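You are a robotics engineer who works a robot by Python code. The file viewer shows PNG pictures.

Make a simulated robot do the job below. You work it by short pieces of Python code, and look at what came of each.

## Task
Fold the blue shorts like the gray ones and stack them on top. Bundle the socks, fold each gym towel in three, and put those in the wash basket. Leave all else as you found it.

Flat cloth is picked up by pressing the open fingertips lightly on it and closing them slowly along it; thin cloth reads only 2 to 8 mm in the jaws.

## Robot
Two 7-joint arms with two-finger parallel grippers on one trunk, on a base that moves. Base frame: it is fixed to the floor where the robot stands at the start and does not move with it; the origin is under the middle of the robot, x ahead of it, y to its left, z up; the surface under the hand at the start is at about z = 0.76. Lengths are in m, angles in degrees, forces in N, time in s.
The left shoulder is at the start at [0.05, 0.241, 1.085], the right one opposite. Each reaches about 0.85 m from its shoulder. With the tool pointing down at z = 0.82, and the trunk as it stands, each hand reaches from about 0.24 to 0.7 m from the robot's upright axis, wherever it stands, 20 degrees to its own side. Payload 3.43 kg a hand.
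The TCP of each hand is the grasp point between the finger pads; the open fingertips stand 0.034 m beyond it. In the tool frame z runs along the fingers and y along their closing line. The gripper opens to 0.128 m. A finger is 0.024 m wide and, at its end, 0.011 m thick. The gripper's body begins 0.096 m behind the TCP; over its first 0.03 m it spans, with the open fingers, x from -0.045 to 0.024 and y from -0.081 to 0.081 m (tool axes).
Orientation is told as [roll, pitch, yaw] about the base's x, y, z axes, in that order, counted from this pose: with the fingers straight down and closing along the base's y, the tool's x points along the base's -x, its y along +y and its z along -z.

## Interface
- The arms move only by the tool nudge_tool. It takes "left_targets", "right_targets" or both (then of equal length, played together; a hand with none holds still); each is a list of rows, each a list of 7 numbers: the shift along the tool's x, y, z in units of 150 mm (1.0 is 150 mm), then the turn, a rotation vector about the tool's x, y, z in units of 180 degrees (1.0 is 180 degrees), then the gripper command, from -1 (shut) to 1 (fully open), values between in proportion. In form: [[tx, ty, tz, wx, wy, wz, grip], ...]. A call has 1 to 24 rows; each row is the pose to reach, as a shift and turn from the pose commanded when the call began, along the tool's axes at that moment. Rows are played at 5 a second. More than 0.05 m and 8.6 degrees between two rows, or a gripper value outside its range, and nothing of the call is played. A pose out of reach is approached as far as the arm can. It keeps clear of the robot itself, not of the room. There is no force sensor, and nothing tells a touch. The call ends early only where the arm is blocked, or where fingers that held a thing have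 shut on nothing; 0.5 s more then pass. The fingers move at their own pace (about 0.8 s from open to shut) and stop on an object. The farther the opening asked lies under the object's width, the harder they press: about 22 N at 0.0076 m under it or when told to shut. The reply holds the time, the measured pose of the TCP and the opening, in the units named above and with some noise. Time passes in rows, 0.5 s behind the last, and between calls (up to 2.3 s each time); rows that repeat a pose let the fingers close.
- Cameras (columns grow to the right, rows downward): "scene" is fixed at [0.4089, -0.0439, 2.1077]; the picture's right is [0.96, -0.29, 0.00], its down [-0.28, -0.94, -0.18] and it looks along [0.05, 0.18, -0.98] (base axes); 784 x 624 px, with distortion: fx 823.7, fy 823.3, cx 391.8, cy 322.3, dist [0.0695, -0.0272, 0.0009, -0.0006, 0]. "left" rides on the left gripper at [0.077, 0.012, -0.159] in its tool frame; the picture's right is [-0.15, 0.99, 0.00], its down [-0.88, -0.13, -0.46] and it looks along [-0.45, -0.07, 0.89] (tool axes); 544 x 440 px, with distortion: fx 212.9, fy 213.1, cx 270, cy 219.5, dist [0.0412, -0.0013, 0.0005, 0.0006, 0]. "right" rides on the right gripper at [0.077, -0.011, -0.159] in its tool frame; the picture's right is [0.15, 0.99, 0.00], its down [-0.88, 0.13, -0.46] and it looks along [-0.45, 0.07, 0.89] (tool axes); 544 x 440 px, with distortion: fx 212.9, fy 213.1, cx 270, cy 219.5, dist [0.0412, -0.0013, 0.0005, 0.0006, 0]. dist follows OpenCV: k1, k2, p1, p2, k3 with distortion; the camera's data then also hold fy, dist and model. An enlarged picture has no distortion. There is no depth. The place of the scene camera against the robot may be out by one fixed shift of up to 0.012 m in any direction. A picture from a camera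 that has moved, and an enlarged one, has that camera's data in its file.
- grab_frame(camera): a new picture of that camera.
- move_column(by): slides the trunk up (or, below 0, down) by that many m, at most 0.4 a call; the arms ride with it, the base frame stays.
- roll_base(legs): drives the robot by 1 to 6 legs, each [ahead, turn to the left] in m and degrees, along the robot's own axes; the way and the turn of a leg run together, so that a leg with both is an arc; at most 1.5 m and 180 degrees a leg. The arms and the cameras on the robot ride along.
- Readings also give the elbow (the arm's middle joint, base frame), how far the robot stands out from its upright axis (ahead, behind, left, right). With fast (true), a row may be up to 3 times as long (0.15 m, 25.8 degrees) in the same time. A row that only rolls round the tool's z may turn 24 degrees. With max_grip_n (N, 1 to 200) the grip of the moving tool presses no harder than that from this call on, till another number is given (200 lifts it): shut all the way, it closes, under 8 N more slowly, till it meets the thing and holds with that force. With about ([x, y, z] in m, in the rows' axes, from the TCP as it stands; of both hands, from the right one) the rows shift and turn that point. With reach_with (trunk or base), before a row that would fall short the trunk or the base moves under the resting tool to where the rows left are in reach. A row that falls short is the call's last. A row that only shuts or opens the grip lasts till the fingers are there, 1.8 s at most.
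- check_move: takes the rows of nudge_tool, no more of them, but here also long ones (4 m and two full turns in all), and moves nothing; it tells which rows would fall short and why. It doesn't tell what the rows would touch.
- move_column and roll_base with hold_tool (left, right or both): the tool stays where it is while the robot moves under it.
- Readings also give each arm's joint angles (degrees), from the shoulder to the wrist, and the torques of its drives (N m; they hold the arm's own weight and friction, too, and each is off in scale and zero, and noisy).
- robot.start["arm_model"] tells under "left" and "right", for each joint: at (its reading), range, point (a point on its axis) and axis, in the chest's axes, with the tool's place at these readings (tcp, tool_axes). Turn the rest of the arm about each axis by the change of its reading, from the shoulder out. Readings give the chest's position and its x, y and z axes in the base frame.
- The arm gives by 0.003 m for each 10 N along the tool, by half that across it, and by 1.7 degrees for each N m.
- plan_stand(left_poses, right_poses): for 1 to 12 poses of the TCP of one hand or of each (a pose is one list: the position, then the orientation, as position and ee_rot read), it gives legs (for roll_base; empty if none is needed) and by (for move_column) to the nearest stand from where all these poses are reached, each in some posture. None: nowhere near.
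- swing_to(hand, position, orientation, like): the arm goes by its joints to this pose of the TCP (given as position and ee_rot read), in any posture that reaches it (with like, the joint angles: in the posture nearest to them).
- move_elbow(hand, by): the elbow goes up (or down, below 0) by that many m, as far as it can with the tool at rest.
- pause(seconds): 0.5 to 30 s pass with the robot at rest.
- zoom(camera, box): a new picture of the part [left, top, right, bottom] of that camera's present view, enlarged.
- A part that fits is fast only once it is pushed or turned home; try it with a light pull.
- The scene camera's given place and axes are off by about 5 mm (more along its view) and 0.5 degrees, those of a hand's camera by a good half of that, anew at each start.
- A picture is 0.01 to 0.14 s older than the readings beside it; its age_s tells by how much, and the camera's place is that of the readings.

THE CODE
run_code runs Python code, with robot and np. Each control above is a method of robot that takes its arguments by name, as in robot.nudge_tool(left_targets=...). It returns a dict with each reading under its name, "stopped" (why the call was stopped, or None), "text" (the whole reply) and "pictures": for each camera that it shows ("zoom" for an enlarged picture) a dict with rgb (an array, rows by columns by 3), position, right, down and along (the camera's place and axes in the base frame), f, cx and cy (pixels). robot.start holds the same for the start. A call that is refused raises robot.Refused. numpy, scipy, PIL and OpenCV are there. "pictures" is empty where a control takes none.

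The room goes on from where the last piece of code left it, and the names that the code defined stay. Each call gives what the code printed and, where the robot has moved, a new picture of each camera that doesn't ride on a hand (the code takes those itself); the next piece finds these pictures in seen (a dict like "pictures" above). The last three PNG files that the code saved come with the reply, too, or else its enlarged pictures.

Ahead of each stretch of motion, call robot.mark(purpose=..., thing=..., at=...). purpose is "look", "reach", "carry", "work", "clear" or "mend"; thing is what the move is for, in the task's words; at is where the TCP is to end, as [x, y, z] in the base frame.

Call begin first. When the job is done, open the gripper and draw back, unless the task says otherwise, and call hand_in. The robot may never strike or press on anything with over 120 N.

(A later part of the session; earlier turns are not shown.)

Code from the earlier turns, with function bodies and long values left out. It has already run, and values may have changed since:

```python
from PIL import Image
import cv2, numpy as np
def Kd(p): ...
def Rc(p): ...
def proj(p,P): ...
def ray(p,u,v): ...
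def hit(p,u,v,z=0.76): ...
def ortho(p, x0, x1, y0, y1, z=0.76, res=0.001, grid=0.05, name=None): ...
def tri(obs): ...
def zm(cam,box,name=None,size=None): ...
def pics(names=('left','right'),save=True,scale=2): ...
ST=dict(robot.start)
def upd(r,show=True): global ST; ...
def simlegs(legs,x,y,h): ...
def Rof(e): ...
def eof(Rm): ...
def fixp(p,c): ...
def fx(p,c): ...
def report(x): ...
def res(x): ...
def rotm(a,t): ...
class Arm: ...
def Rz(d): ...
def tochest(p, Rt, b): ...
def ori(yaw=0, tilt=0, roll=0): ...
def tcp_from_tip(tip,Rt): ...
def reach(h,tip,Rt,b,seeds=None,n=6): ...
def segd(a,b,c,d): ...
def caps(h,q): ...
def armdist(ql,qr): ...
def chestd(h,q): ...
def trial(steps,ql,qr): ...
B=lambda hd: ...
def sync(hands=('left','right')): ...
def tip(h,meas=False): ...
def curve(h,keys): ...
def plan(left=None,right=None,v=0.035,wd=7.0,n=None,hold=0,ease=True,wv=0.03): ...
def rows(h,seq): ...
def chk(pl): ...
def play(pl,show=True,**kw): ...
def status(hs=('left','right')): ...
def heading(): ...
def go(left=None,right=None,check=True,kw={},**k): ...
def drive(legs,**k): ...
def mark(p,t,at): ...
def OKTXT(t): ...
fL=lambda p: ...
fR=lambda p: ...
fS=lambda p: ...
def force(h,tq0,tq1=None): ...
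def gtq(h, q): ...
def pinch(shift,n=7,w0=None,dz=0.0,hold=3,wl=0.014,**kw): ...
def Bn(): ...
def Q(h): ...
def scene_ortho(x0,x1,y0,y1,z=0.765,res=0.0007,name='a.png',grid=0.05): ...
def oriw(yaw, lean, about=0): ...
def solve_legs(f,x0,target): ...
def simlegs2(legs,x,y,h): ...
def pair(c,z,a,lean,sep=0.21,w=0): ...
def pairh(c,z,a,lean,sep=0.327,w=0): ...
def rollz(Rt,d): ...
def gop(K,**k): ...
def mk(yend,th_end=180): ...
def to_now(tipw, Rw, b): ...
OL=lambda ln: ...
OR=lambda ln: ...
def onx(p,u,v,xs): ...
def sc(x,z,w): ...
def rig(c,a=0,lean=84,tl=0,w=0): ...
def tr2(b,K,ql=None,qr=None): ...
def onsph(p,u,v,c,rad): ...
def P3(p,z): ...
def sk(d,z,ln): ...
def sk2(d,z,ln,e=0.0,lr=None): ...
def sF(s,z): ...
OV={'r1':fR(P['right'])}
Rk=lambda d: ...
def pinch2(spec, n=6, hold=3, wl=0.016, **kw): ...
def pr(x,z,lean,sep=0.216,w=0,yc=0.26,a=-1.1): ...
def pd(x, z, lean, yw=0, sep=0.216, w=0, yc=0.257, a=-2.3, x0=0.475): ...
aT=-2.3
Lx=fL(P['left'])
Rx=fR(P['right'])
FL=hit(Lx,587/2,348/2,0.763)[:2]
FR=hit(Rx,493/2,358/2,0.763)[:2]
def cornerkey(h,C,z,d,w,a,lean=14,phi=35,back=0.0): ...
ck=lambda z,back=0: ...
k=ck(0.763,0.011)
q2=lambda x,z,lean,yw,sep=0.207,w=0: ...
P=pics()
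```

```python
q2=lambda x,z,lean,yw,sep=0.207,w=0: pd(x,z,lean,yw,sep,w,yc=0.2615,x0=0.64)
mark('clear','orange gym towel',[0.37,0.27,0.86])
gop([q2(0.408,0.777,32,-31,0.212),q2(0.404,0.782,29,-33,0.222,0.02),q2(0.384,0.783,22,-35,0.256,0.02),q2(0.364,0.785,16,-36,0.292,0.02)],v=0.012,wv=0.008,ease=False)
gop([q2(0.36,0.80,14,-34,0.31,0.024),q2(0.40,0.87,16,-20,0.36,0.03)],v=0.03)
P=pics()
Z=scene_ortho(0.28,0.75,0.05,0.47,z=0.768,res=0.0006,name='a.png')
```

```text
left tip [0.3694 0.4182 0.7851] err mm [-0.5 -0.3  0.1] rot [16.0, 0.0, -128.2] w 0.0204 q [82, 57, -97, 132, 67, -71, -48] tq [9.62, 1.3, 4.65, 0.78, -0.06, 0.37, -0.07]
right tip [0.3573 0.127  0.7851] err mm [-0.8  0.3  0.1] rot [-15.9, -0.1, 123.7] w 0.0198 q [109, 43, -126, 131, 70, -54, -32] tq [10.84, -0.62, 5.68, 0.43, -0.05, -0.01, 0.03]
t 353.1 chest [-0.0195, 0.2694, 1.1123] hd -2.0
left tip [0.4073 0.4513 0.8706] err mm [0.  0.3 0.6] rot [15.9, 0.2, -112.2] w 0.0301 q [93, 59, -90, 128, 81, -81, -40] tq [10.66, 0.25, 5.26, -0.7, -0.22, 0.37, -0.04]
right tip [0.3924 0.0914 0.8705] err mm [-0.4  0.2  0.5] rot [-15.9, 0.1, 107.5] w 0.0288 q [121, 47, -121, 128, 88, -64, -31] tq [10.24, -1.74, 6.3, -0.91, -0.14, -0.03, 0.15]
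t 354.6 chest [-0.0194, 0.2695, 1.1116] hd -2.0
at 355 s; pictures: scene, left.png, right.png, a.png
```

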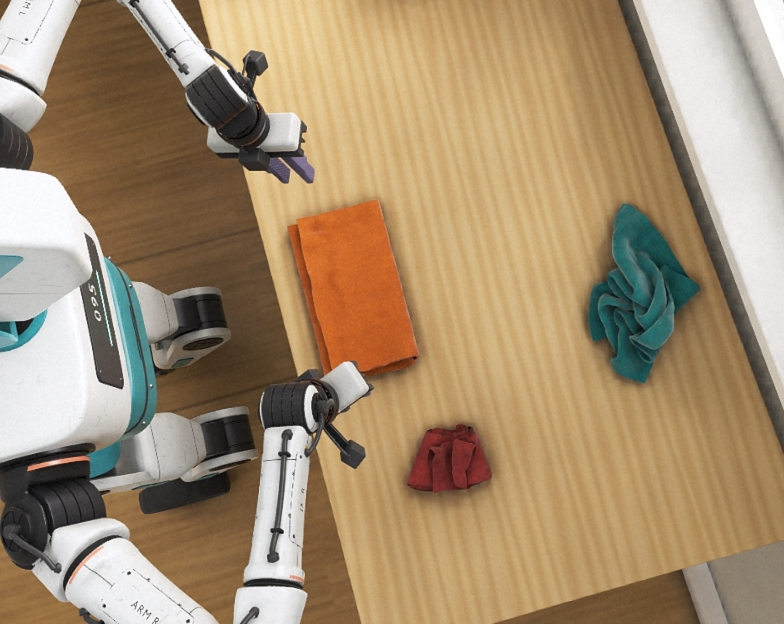

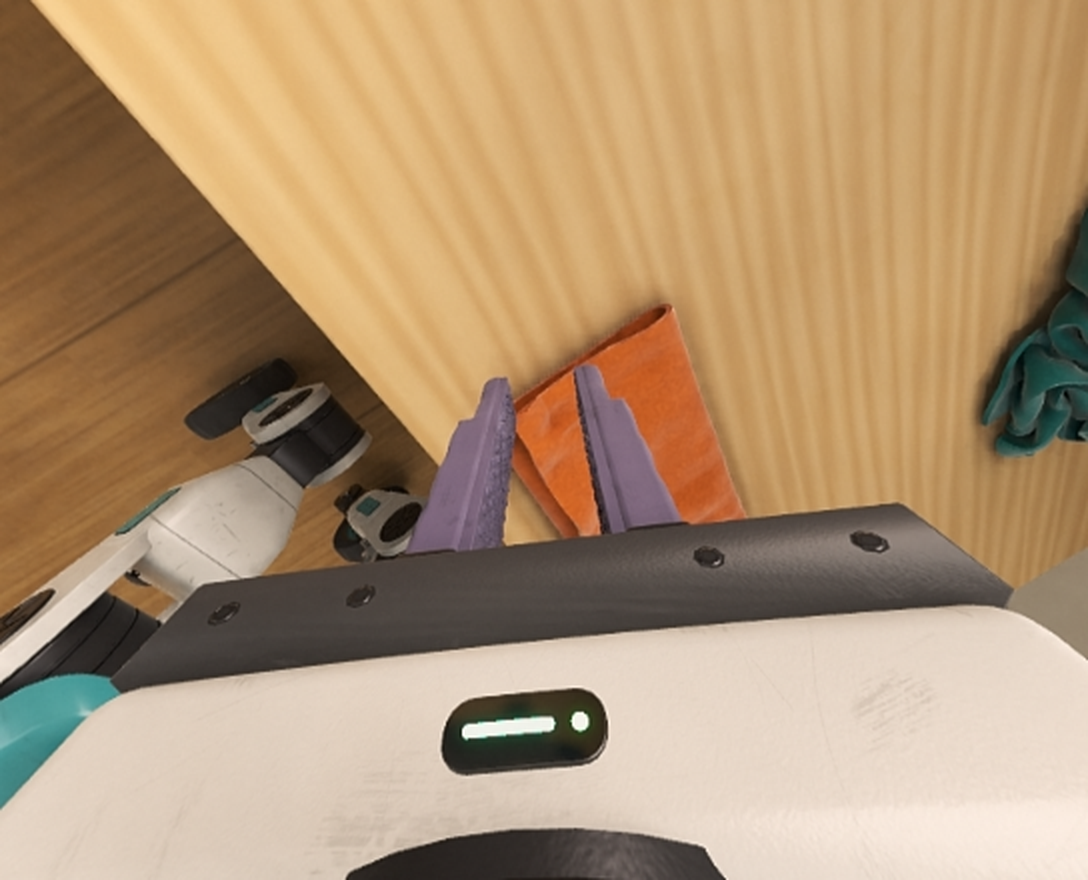

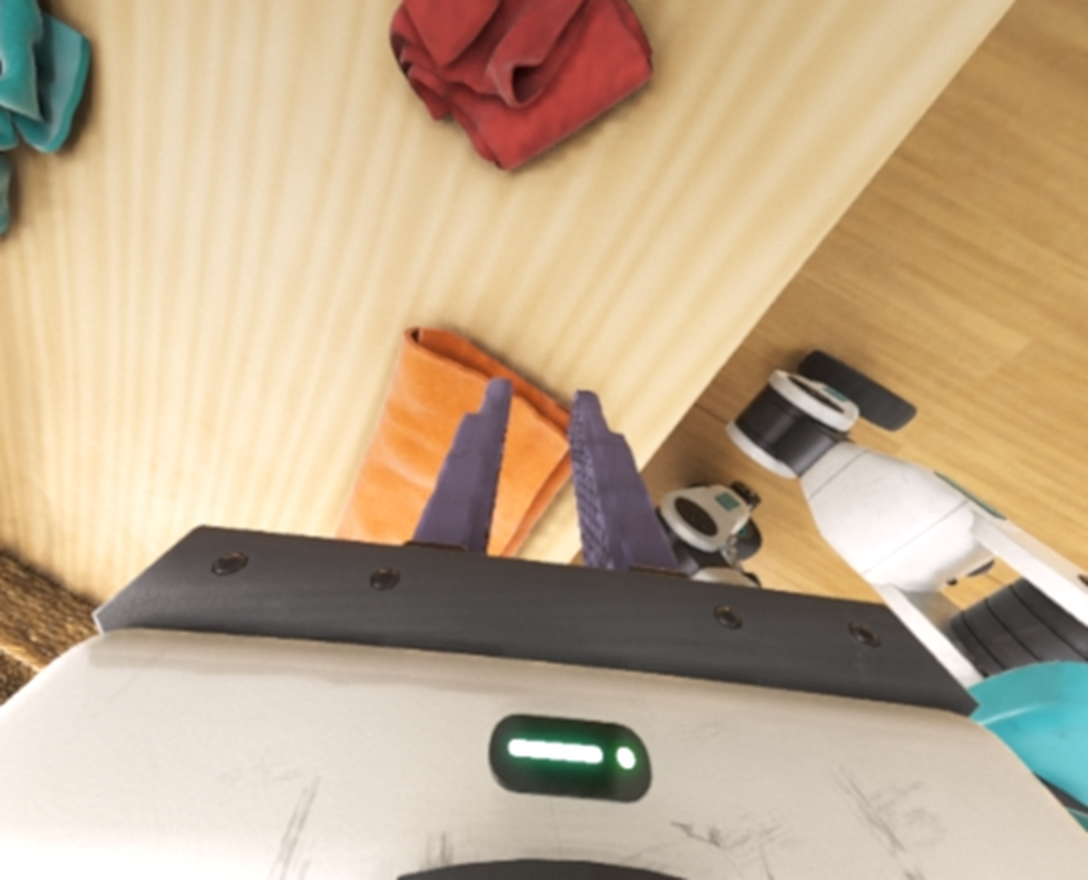

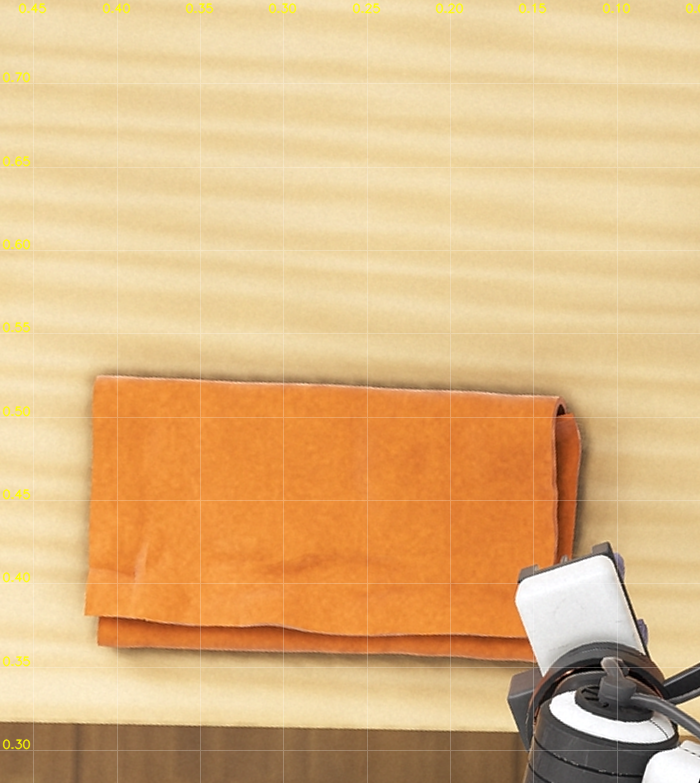

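```python
Zt=fS(zm('scene',(570,195,720,395),'a.png',1.7))
Image.fromarray(OV['l4z']['rgb']).resize((1088,int(OV['l4z']['rgb'].shape[0]*1088/OV['l4z']['rgb'].shape[1])),Image.LANCZOS).save('b.png')
ortho(Zt,0.77,1.02,-0.04,0.31,z=0.775,res=0.0003,name='c.png')
```

```text
at 355 s; pictures: a.png, b.png, c.png
```

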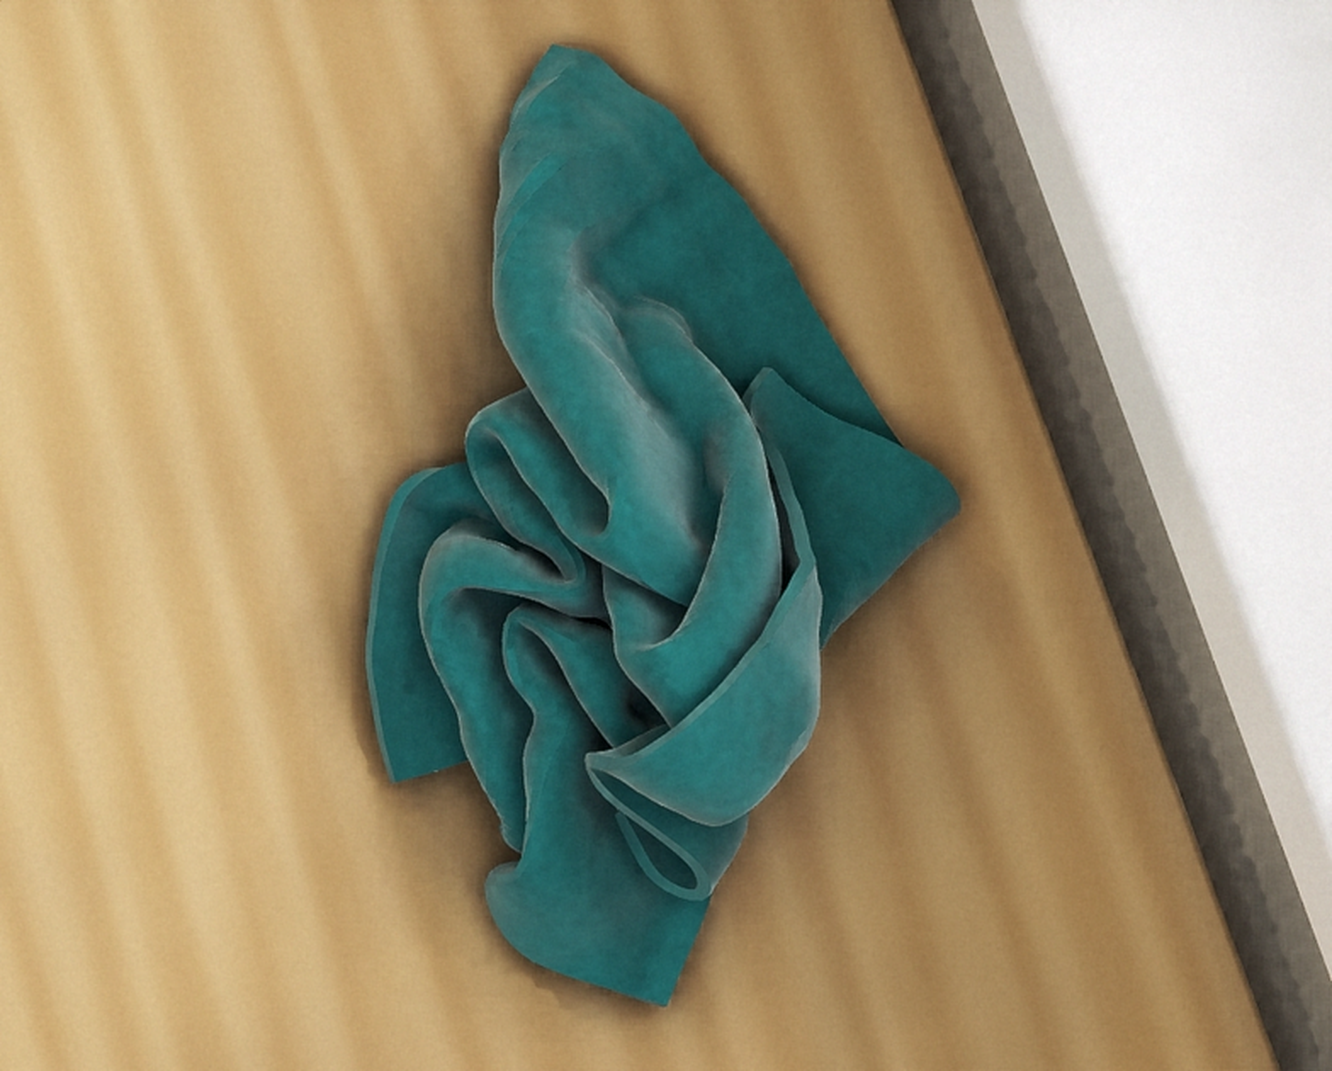

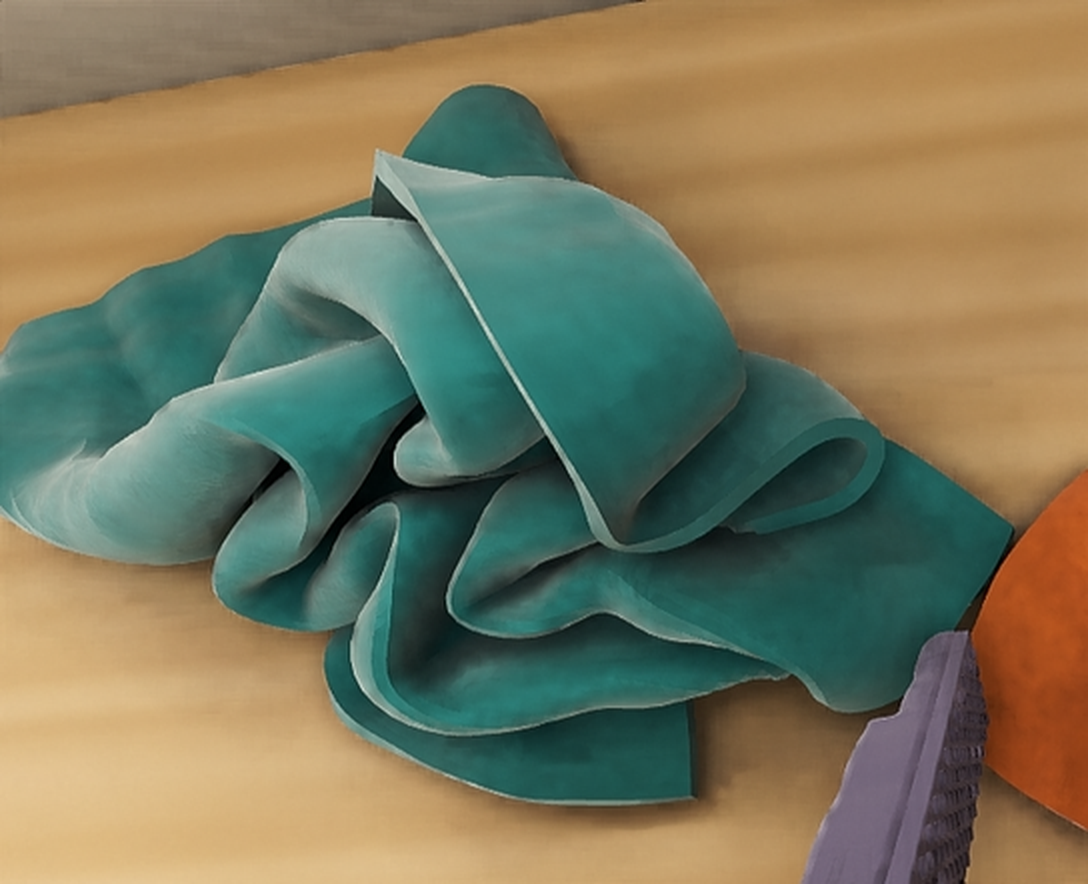

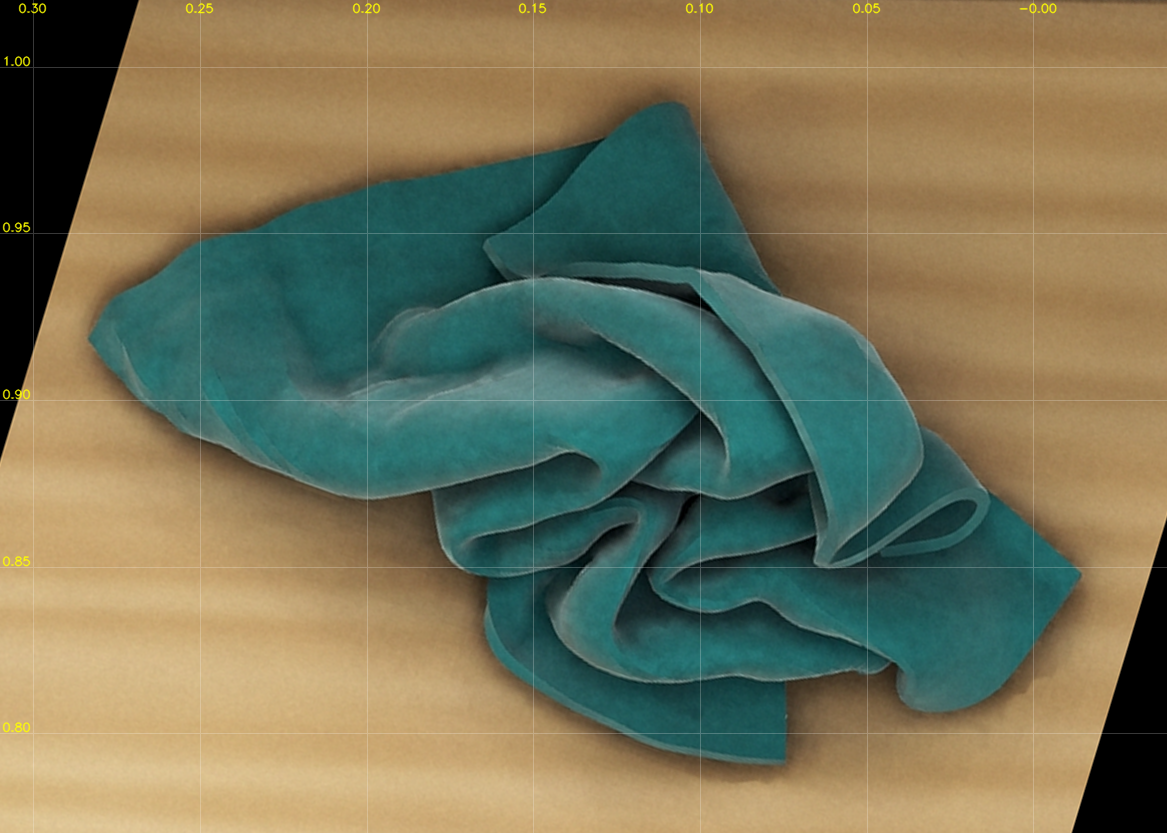

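```python
l4=OV['l4z']; s_=1088/l4['rgb'].shape[1]
print('P1',tri([(Zt,392/1.7,781/1.7),(l4,693/s_,799/s_)])); print('P2',tri([(Zt,668/1.7,1005/1.7),(l4,1015/s_,528/s_)])); print('hump',tri([(Zt,490/1.7,905/1.7),(l4,850/s_,712/s_)]))
b=Bn(); b2=(*simlegs2([[0.12,0]],*b[:3]),b[3]); print(b2)
ql=np.array(ST['left_joint angles']);qr=np.array(ST['right_joint angles'])
hl=((0.66,0.27,0.90),oriw(-150,25,-20))
q=trial([(b,((0.47,0.36,0.9),oriw(-130,20,-10)),((0.55,0.06,0.88),oriw(135,25,0)))],ql,qr)
for yw,ln in [(183,33),(170,33),(170,36)]:
    trial([(b2,hl,((0.853,0.014,0.77),ori(yw,-ln)))],*q)
```

```text
P1 (array([0.79390369, 0.07549015, 0.76404915]), [array([-0.5,  0.7]), array([-0.4, -0.8])])
P2 (array([ 0.85241675, -0.0130909 ,  0.76084704]), [array([-2.2, -1.7]), array([ 2.3, -2. ])])
hump (array([0.80637329, 0.02973803, 0.7780872 ]), [array([ 0.5, -0. ]), array([0.2, 0.4])])
(np.float64(0.10052689924229148), np.float64(0.2653120603956999), np.float64(-2.0), 1.1116)
hd -2.0 L [0.47 0.36 0.9 ] [ 97  36 -91 114  78 -84 -50] 0.0 R [0.55 0.06 0.88] [ 116   38 -122  102   84  -58  -71] 0.0 (np.float64(0.154), 'bar', 'bar') (np.float64(0.186), 'fore') (np.float64(0.225), 'fore') span 0.311
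hd -2.0 L [0.66 0.27 0.9 ] [ 96  22 -92  95  75 -76 -73] 0.0 R [0.85 0.01 0.77] [  88   21 -115   47   91  -40 -152] 0.0 (np.float64(0.165), 'fing', 'bar') (np.float64(0.207), 'fore') (np.float64(0.221), 'fore') span 0.346
hd -2.0 L [0.66 0.27 0.9 ] [ 96  22 -92  95  75 -76 -73] 0.0 R [0.85 0.01 0.77] [  90   16 -121   46   87  -43 -131] 0.0 (np.float64(0.14), 'bar', 'fore') (np.float64(0.207), 'fore') (np.float64(0.212), 'fore') span 0.346
hd -2.0 L [0.66 0.27 0.9 ] [ 96  22 -92  95  75 -76 -73] 0.0 R [0.85 0.01 0.77] [  91   17 -125   51   82  -39 -123] 0.0 (np.float64(0.137), 'bar', 'fore') (np.float64(0.207), 'fore') (np.float64(0.214), 'fore') span 0.346
at 355 s; pictures: none, as the robot has not moved
```

```python
mark('reach','teal gym towel',[0.833,0.018,0.796])
hL=((0.72,0.24,0.89),oriw(-160,28,-15)); hR=((0.835,0.015,0.86),ori(183,-33))
l1=to_now(*hL,b2); r1_=to_now(*hR,b2)
gop([((l1[0],l1[1],0.034),(r1_[0],r1_[1],0.03))],v=0.04)
drive([[0.12,0]])
P=pics()
```

```text
left tip [0.6003 0.245  0.8897] err mm [ 0.2  0.8 -0.3] rot [16.9, 22.8, -156.6] w 0.0331 q [95, 13, -94, 79, 72, -72, -88] tq [15.95, 0.88, 5.31, -0.68, -0.44, 0.38, 0.02]
right tip [0.7156 0.0191 0.8606] err mm [ 0.6 -0.1  0.6] rot [-0.1, 33.1, -177.3] w 0.0288 q [100, 27, -116, 60, 91, -47, -146] tq [17.26, -0.21, 6.32, -2.05, -0.15, 0.35, 0.07]
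t 358.3 chest [-0.0194, 0.2694, 1.1125] hd -2.0
stopped None
left tip [0.7203 0.2402 0.8894] err mm [0. 0. 0.] rot [16.8, 22.7, -156.6] w 0.0331 q [95, 13, -94, 79, 72, -72, -88] tq [16.78, 0.72, 5.52, -0.52, -0.45, 0.47, 0.0]
right tip [0.8355 0.0152 0.8601] err mm [0. 0. 0.] rot [-0.1, 33.0, -177.3] w 0.0288 q [100, 27, -116, 60, 91, -47, -146] tq [18.0, 0.05, 6.03, -1.5, -0.2, 0.5, 0.09]
t 359.8 chest [0.1007, 0.2652, 1.1125] hd -2.0
at 360 s; pictures: scene, left.png, right.png
```

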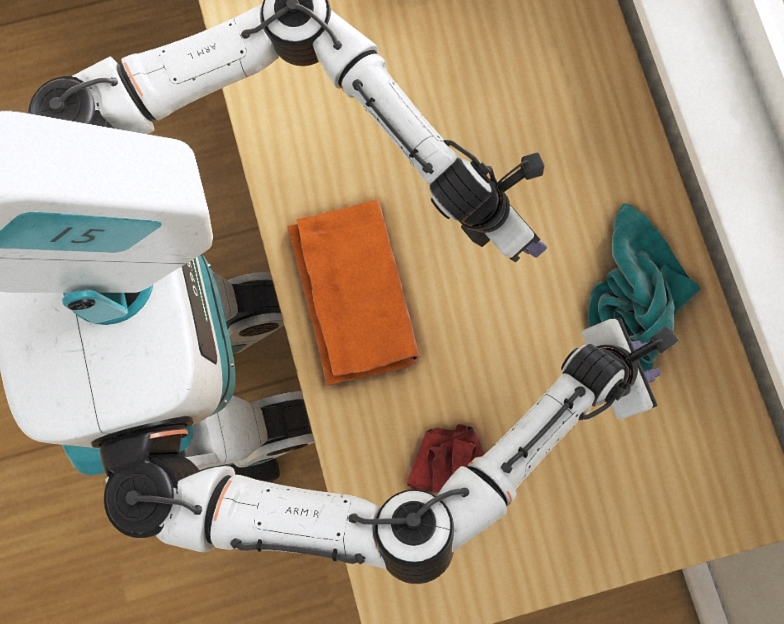

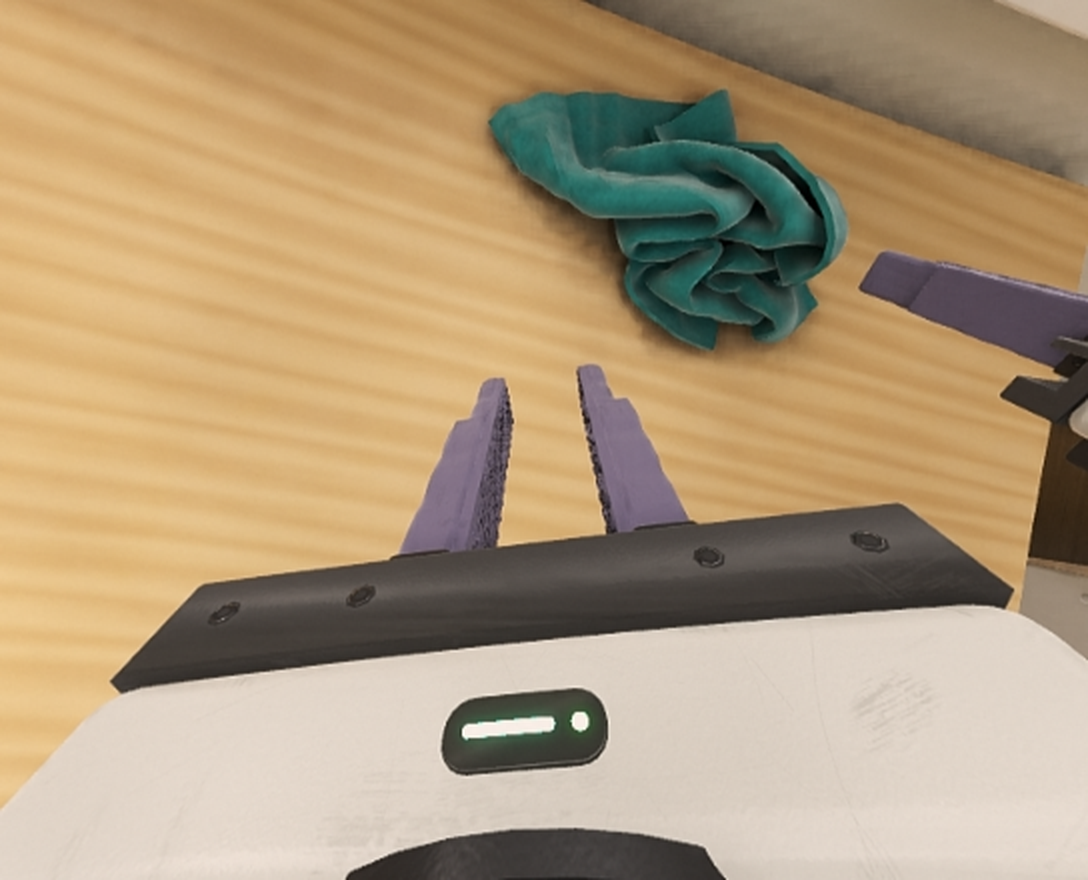

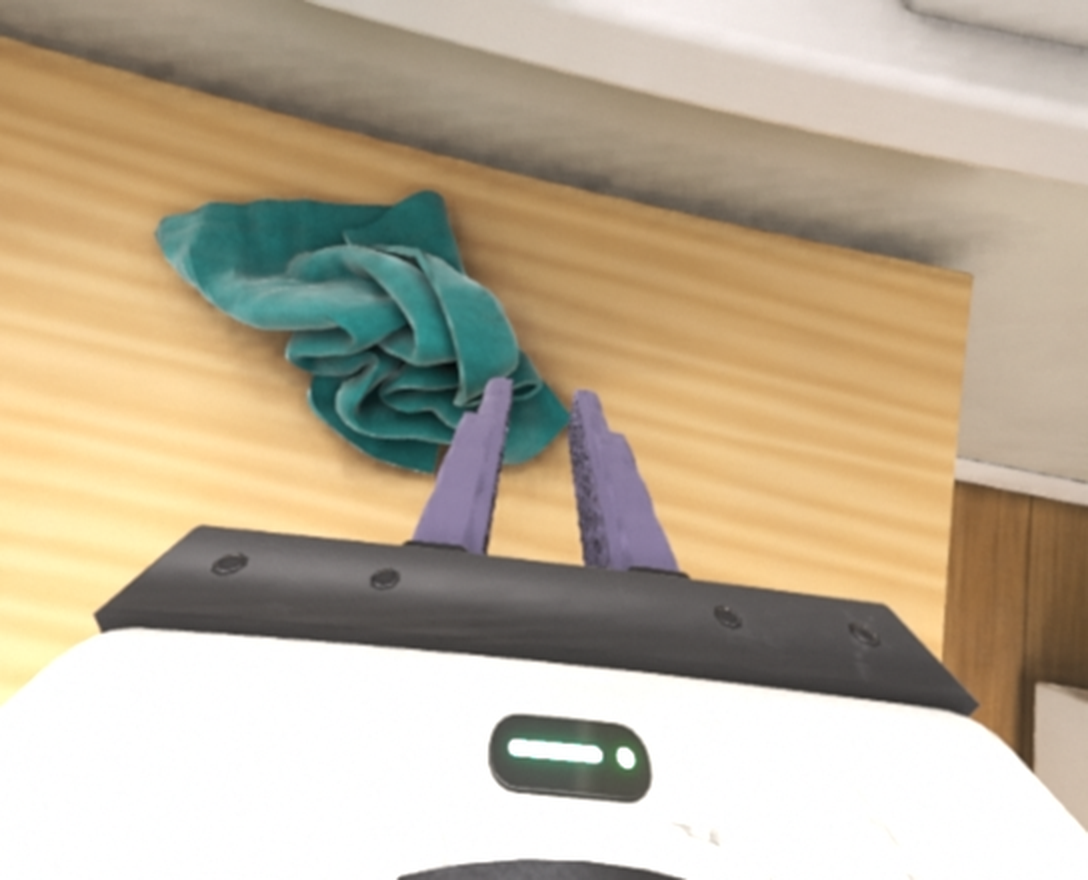

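```python
Rx=fR(P['right']); print(hit(Rx,570/2,416/2,0.763).round(4))
RP=ori(183,-33,-3)
go(right=[((0.833,0.017,0.80),RP,0.03),((0.846,0.018,0.779),RP,0.03),((0.850,0.018,0.7668),RP,0.03)],v=0.018)
P=pics()
```

```text
[ 0.8505 -0.0113  0.763 ]
right tip [0.8508 0.0189 0.7726] err mm [0.8 0.9 5.8] rot [-3.8, 33.2, -178.8] w 0.0286 q [87, 22, -112, 48, 92, -39, -154] tq [12.59, 0.37, 2.93, -0.34, -0.05, 0.02, 0.02]
t 361.6 chest [0.1002, 0.2654, 1.1126] hd -2.0
at 362 s; pictures: scene, left.png, right.png
```

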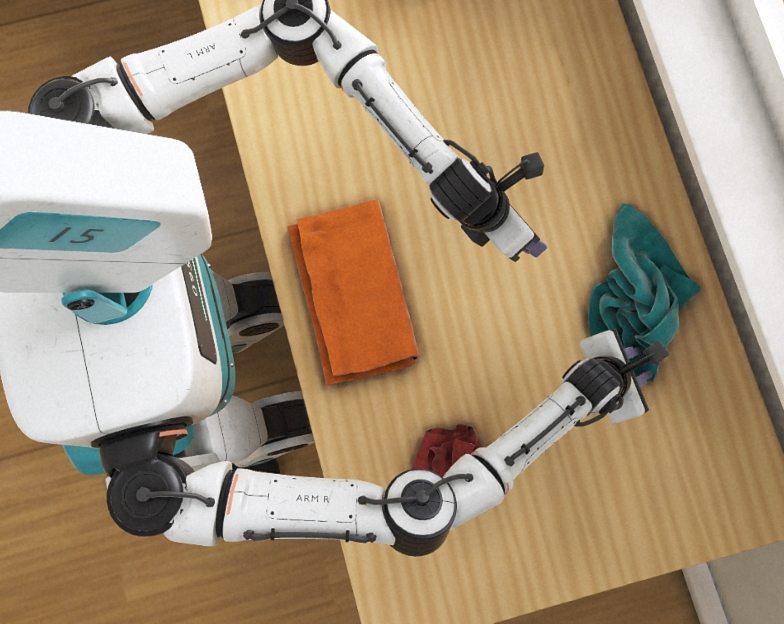

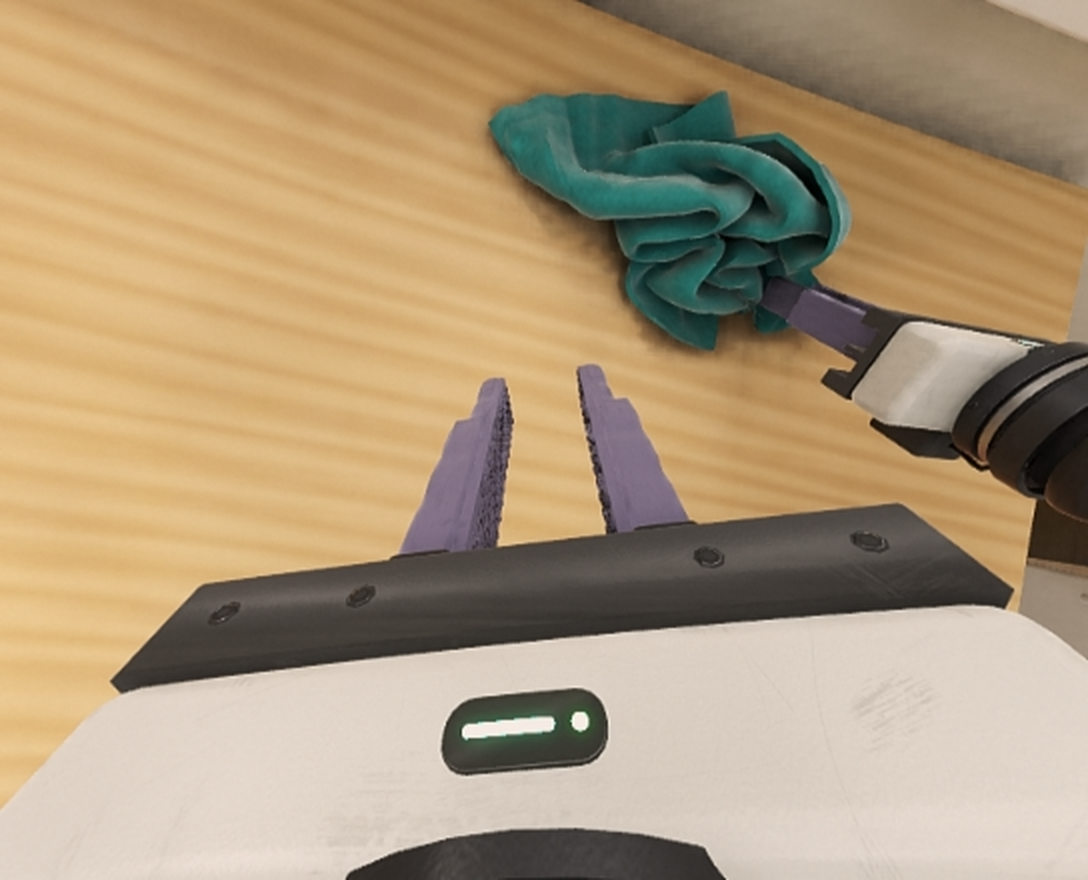

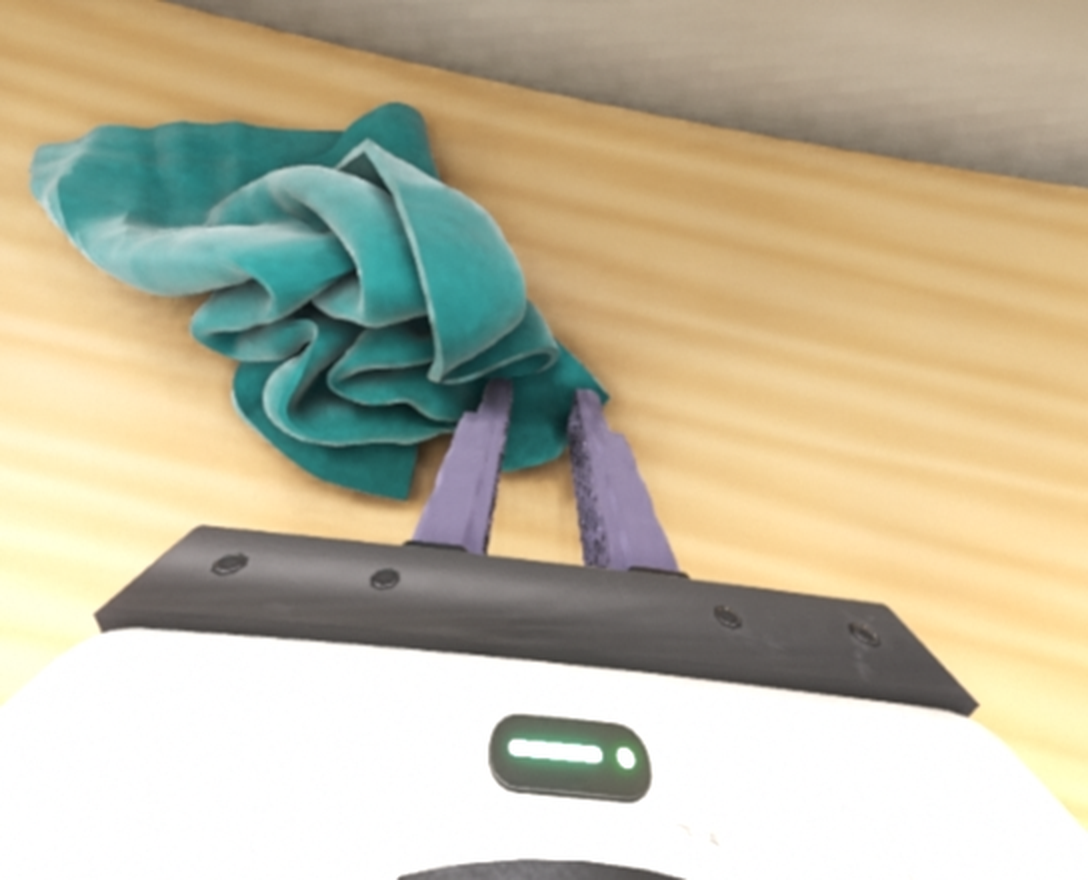

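```python
p0=tip('right').copy(); seq=[]
for w,ro,dy in [(0.03,-7,0),(0.026,-8,0.002),(0.022,-9,0.004),(0.018,-10,0.006),(0.014,-11,0.008),(0,-12,0.0115),(0,-12,0.0115),(0,-12,0.0115)]:
    Rt=ori(183,-33,ro); seq.append((np.array([0.850,0.018+dy,0.7685])-0.034*Rt[:,2],Rt,w))
play({'right':seq},max_grip_n=16)
P=pics(('right',)); zm('right',(200,140,340,260),'a.png',1.5)
```

```text
right tip [0.8513 0.0291 0.7715] err mm [ 1.3 -0.4  3. ] rot [-14.5, 32.6, 175.2] w 0.0048 q [84, 24, -106, 45, 102, -38, -163] tq [14.82, -0.07, 4.02, 0.66, 0.18, 0.13, 0.01]
t 363.9 chest [0.1005, 0.2653, 1.1149] hd -2.0
at 364 s; pictures: scene, right.png, a.png
```

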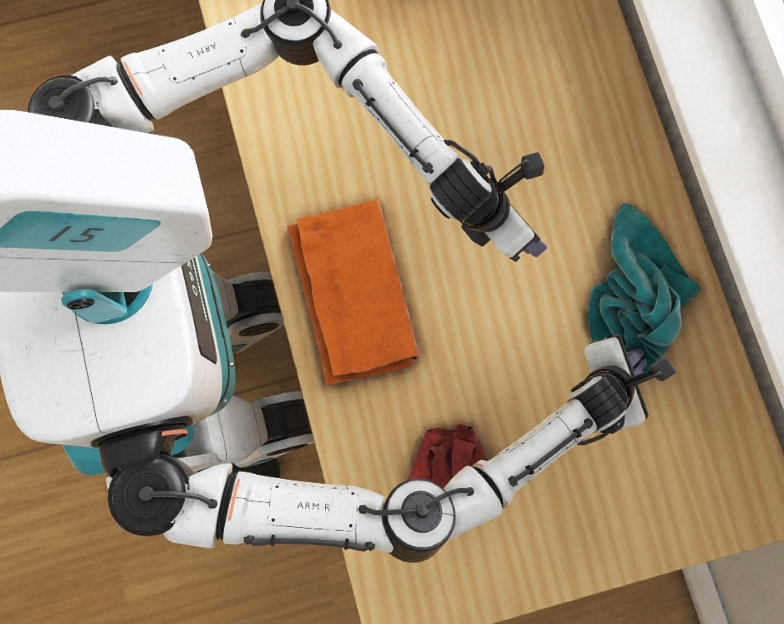

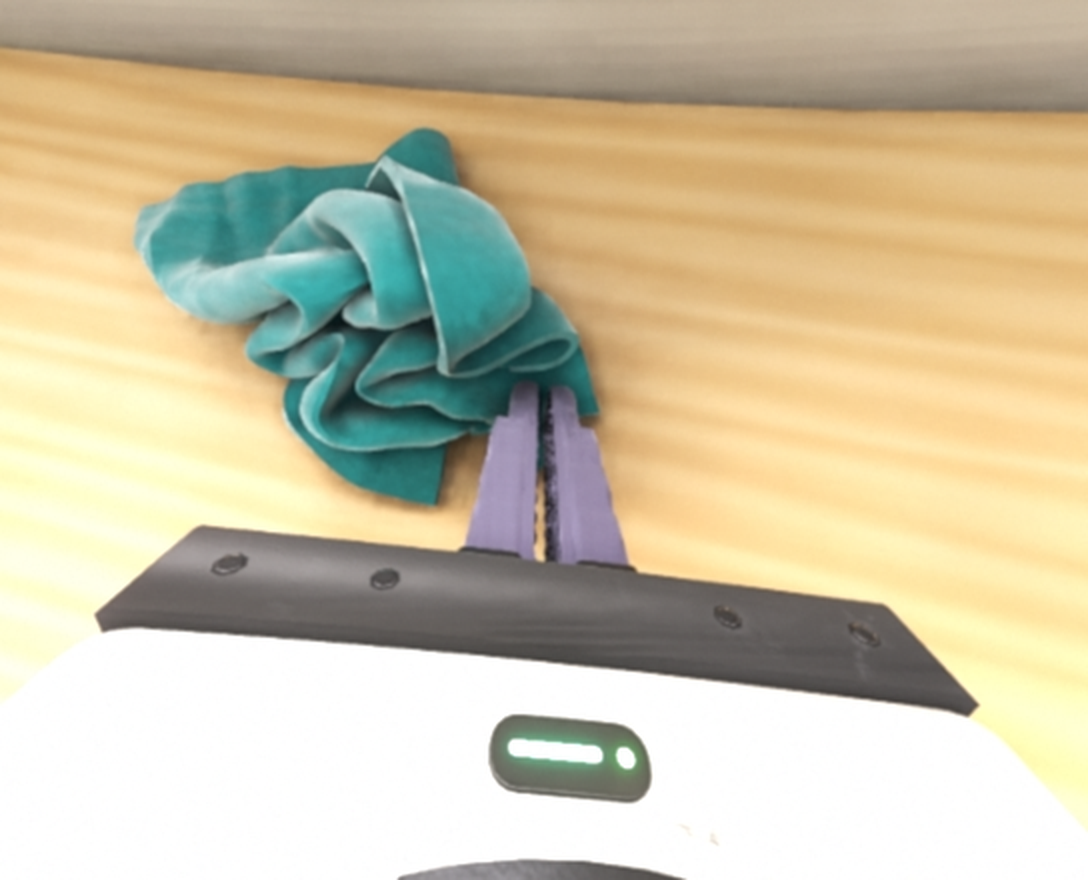

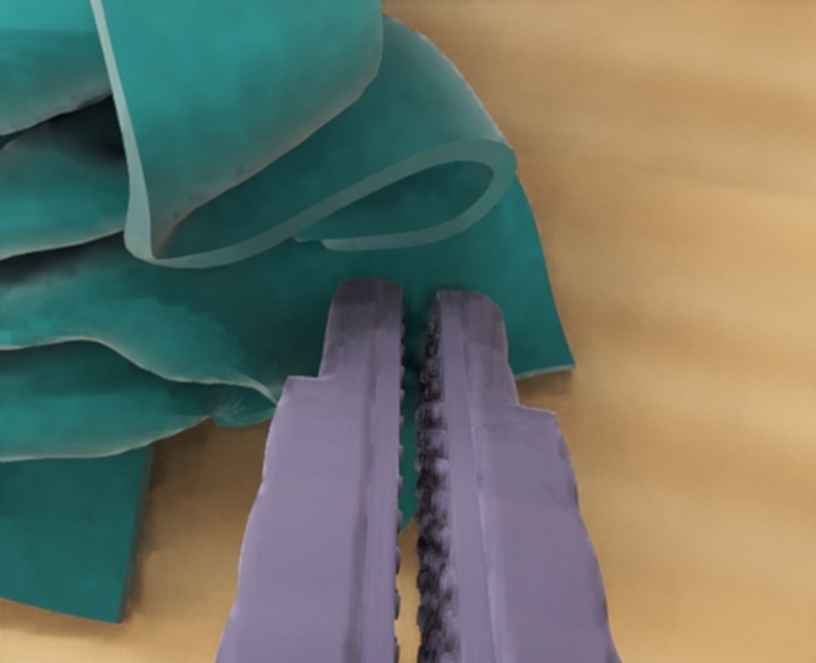

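```python
mark('work','teal gym towel',[0.725,-0.105,0.83])
go(right=[((0.838,0.012,0.777),ori(179,-32,-9),0),((0.795,-0.045,0.79),oriw(158,30,-8),0),((0.74,-0.11,0.80),oriw(135,26,-10),0)],v=0.02)
P=pics()
Z=scene_ortho(0.62,1.02,-0.18,0.31,z=0.77,res=0.0005,name='a.png')
```

```text
right tip [ 0.7396 -0.1096  0.7999] err mm [-0.4  0.4 -0.1] rot [-15.8, 21.0, 132.1] w 0.0046 q [103, 45, -124, 78, 85, -48, -98] tq [15.03, -1.11, 6.48, -0.9, -0.11, 0.27, 0.12]
t 367.1 chest [0.101, 0.2652, 1.1116] hd -2.0
at 367 s; pictures: scene, left.png, right.png, a.png
```

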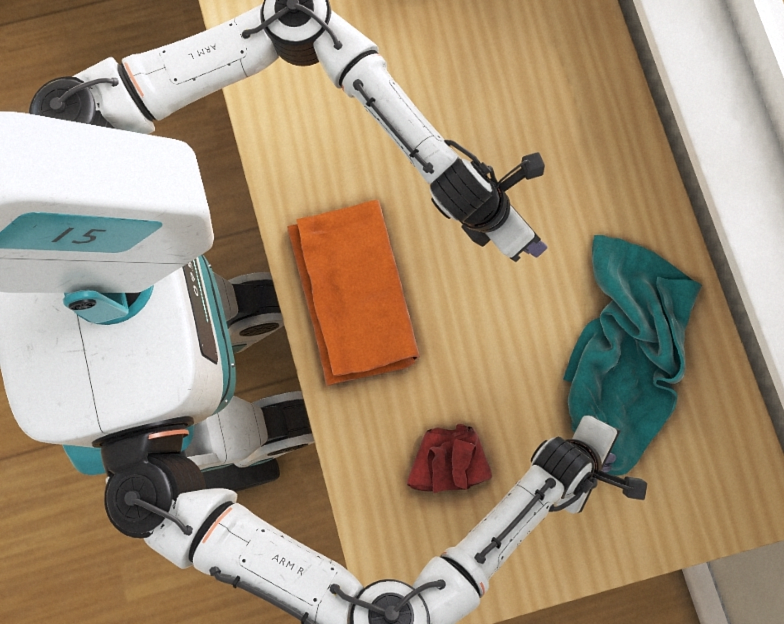

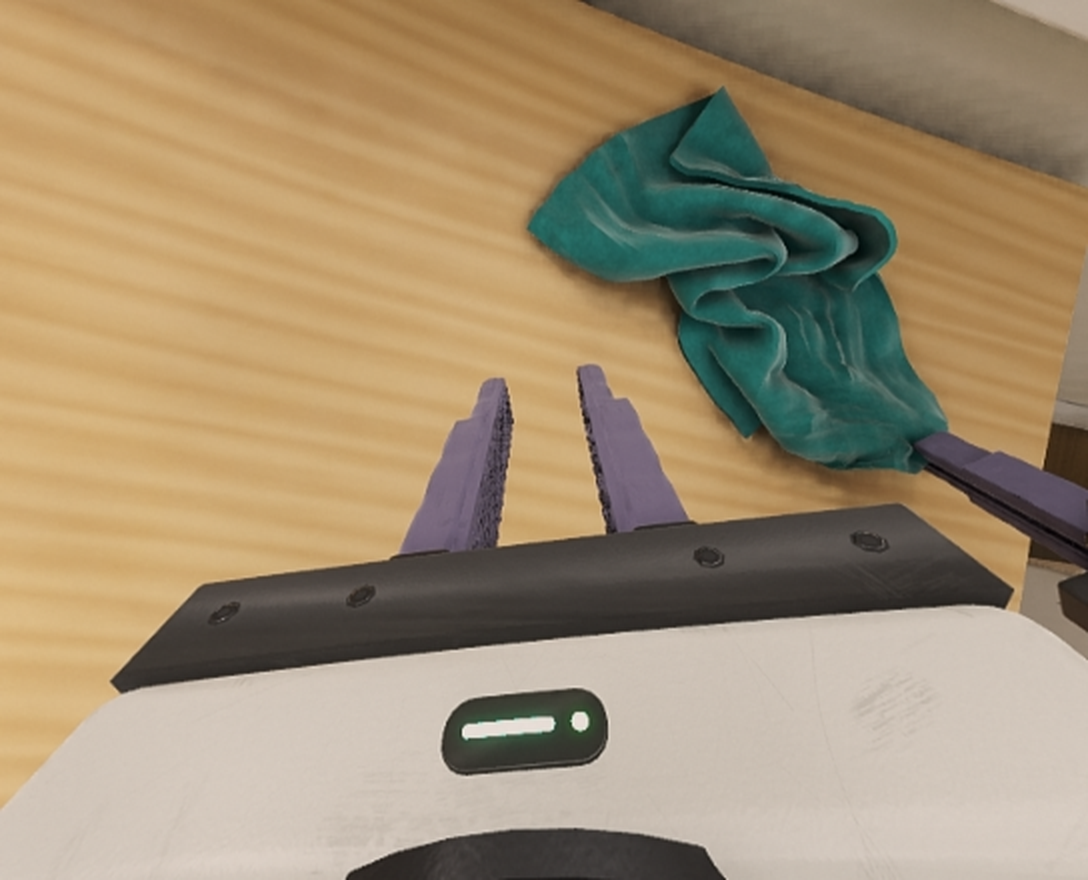

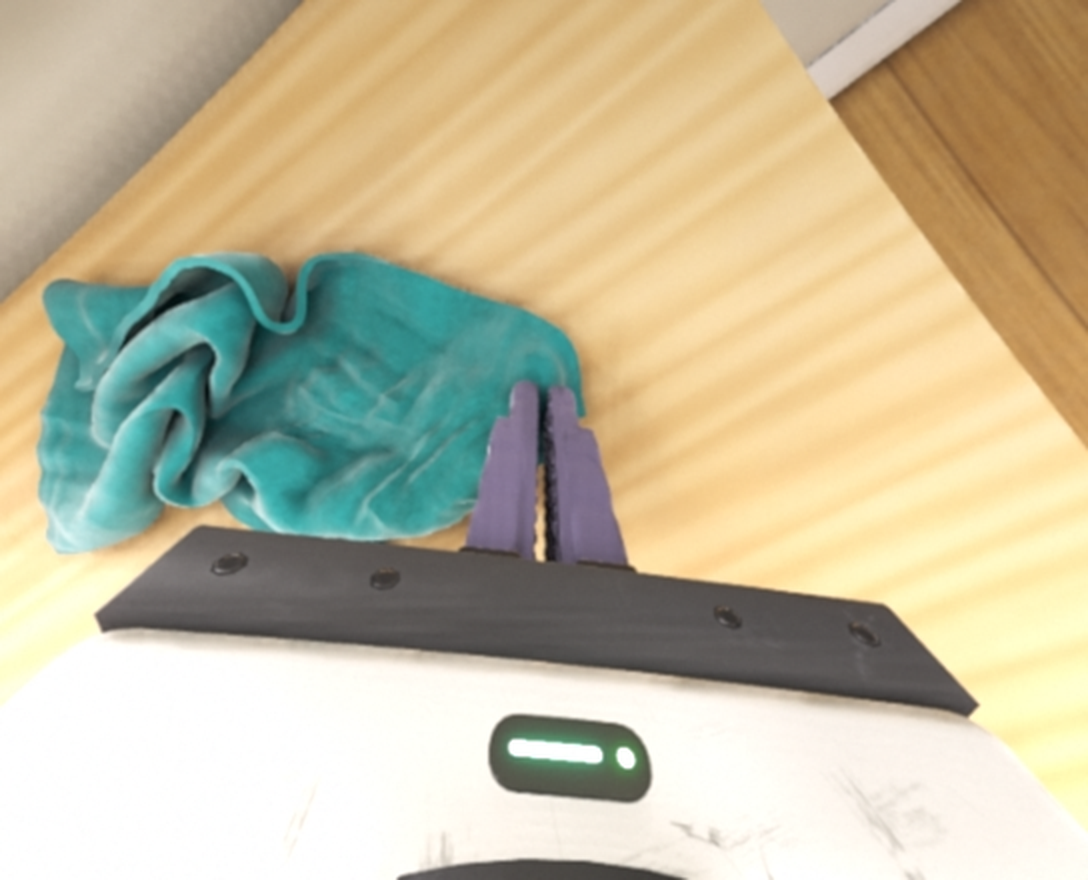

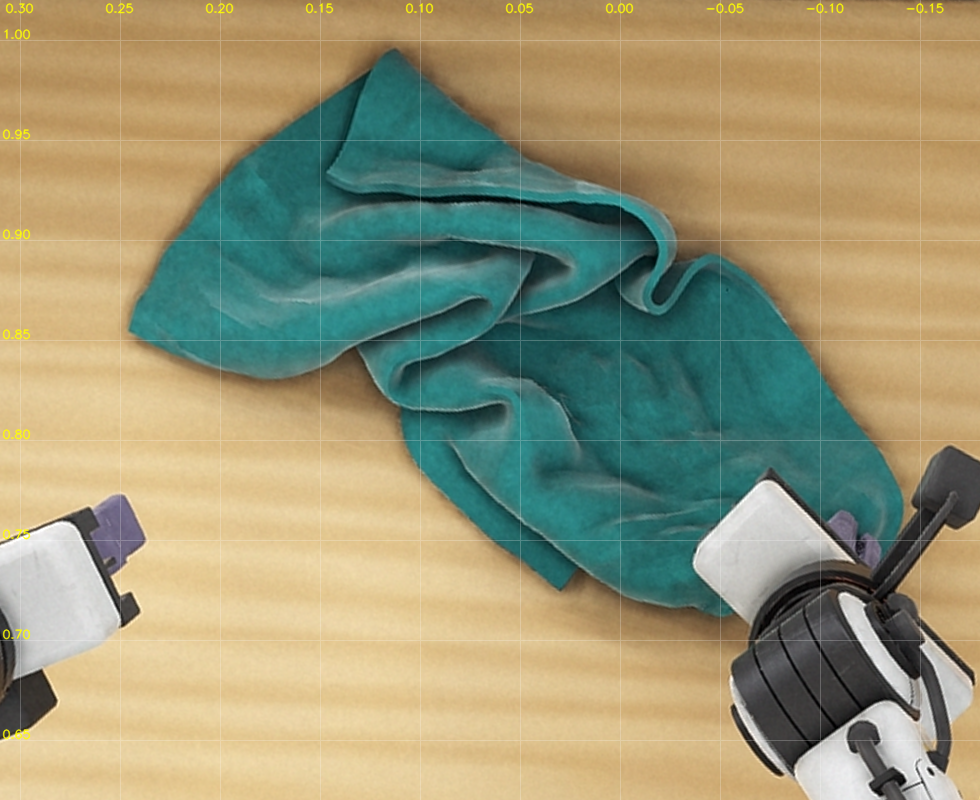

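```python
mark('work','teal gym towel',[0.78,-0.10,0.96])
go(right=[((0.755,-0.105,0.85),oriw(125,30,-8),0),((0.795,-0.10,0.93),oriw(110,38,-8),0)],v=0.025)
P=pics()
Z=scene_ortho(0.62,1.02,-0.18,0.31,z=0.77,res=0.0005,name='a.png')
```

```text
right tip [ 0.7947 -0.0995  0.9297] err mm [-0.3  0.5 -0.3] rot [-34.9, 16.7, 104.6] w 0.0046 q [111, 45, -119, 79, 80, -50, -72] tq [15.76, -1.38, 6.19, -1.3, -0.43, 0.55, 0.17]
t 369.4 chest [0.101, 0.2652, 1.113] hd -2.0
at 370 s; pictures: scene, left.png, right.png, a.png
```

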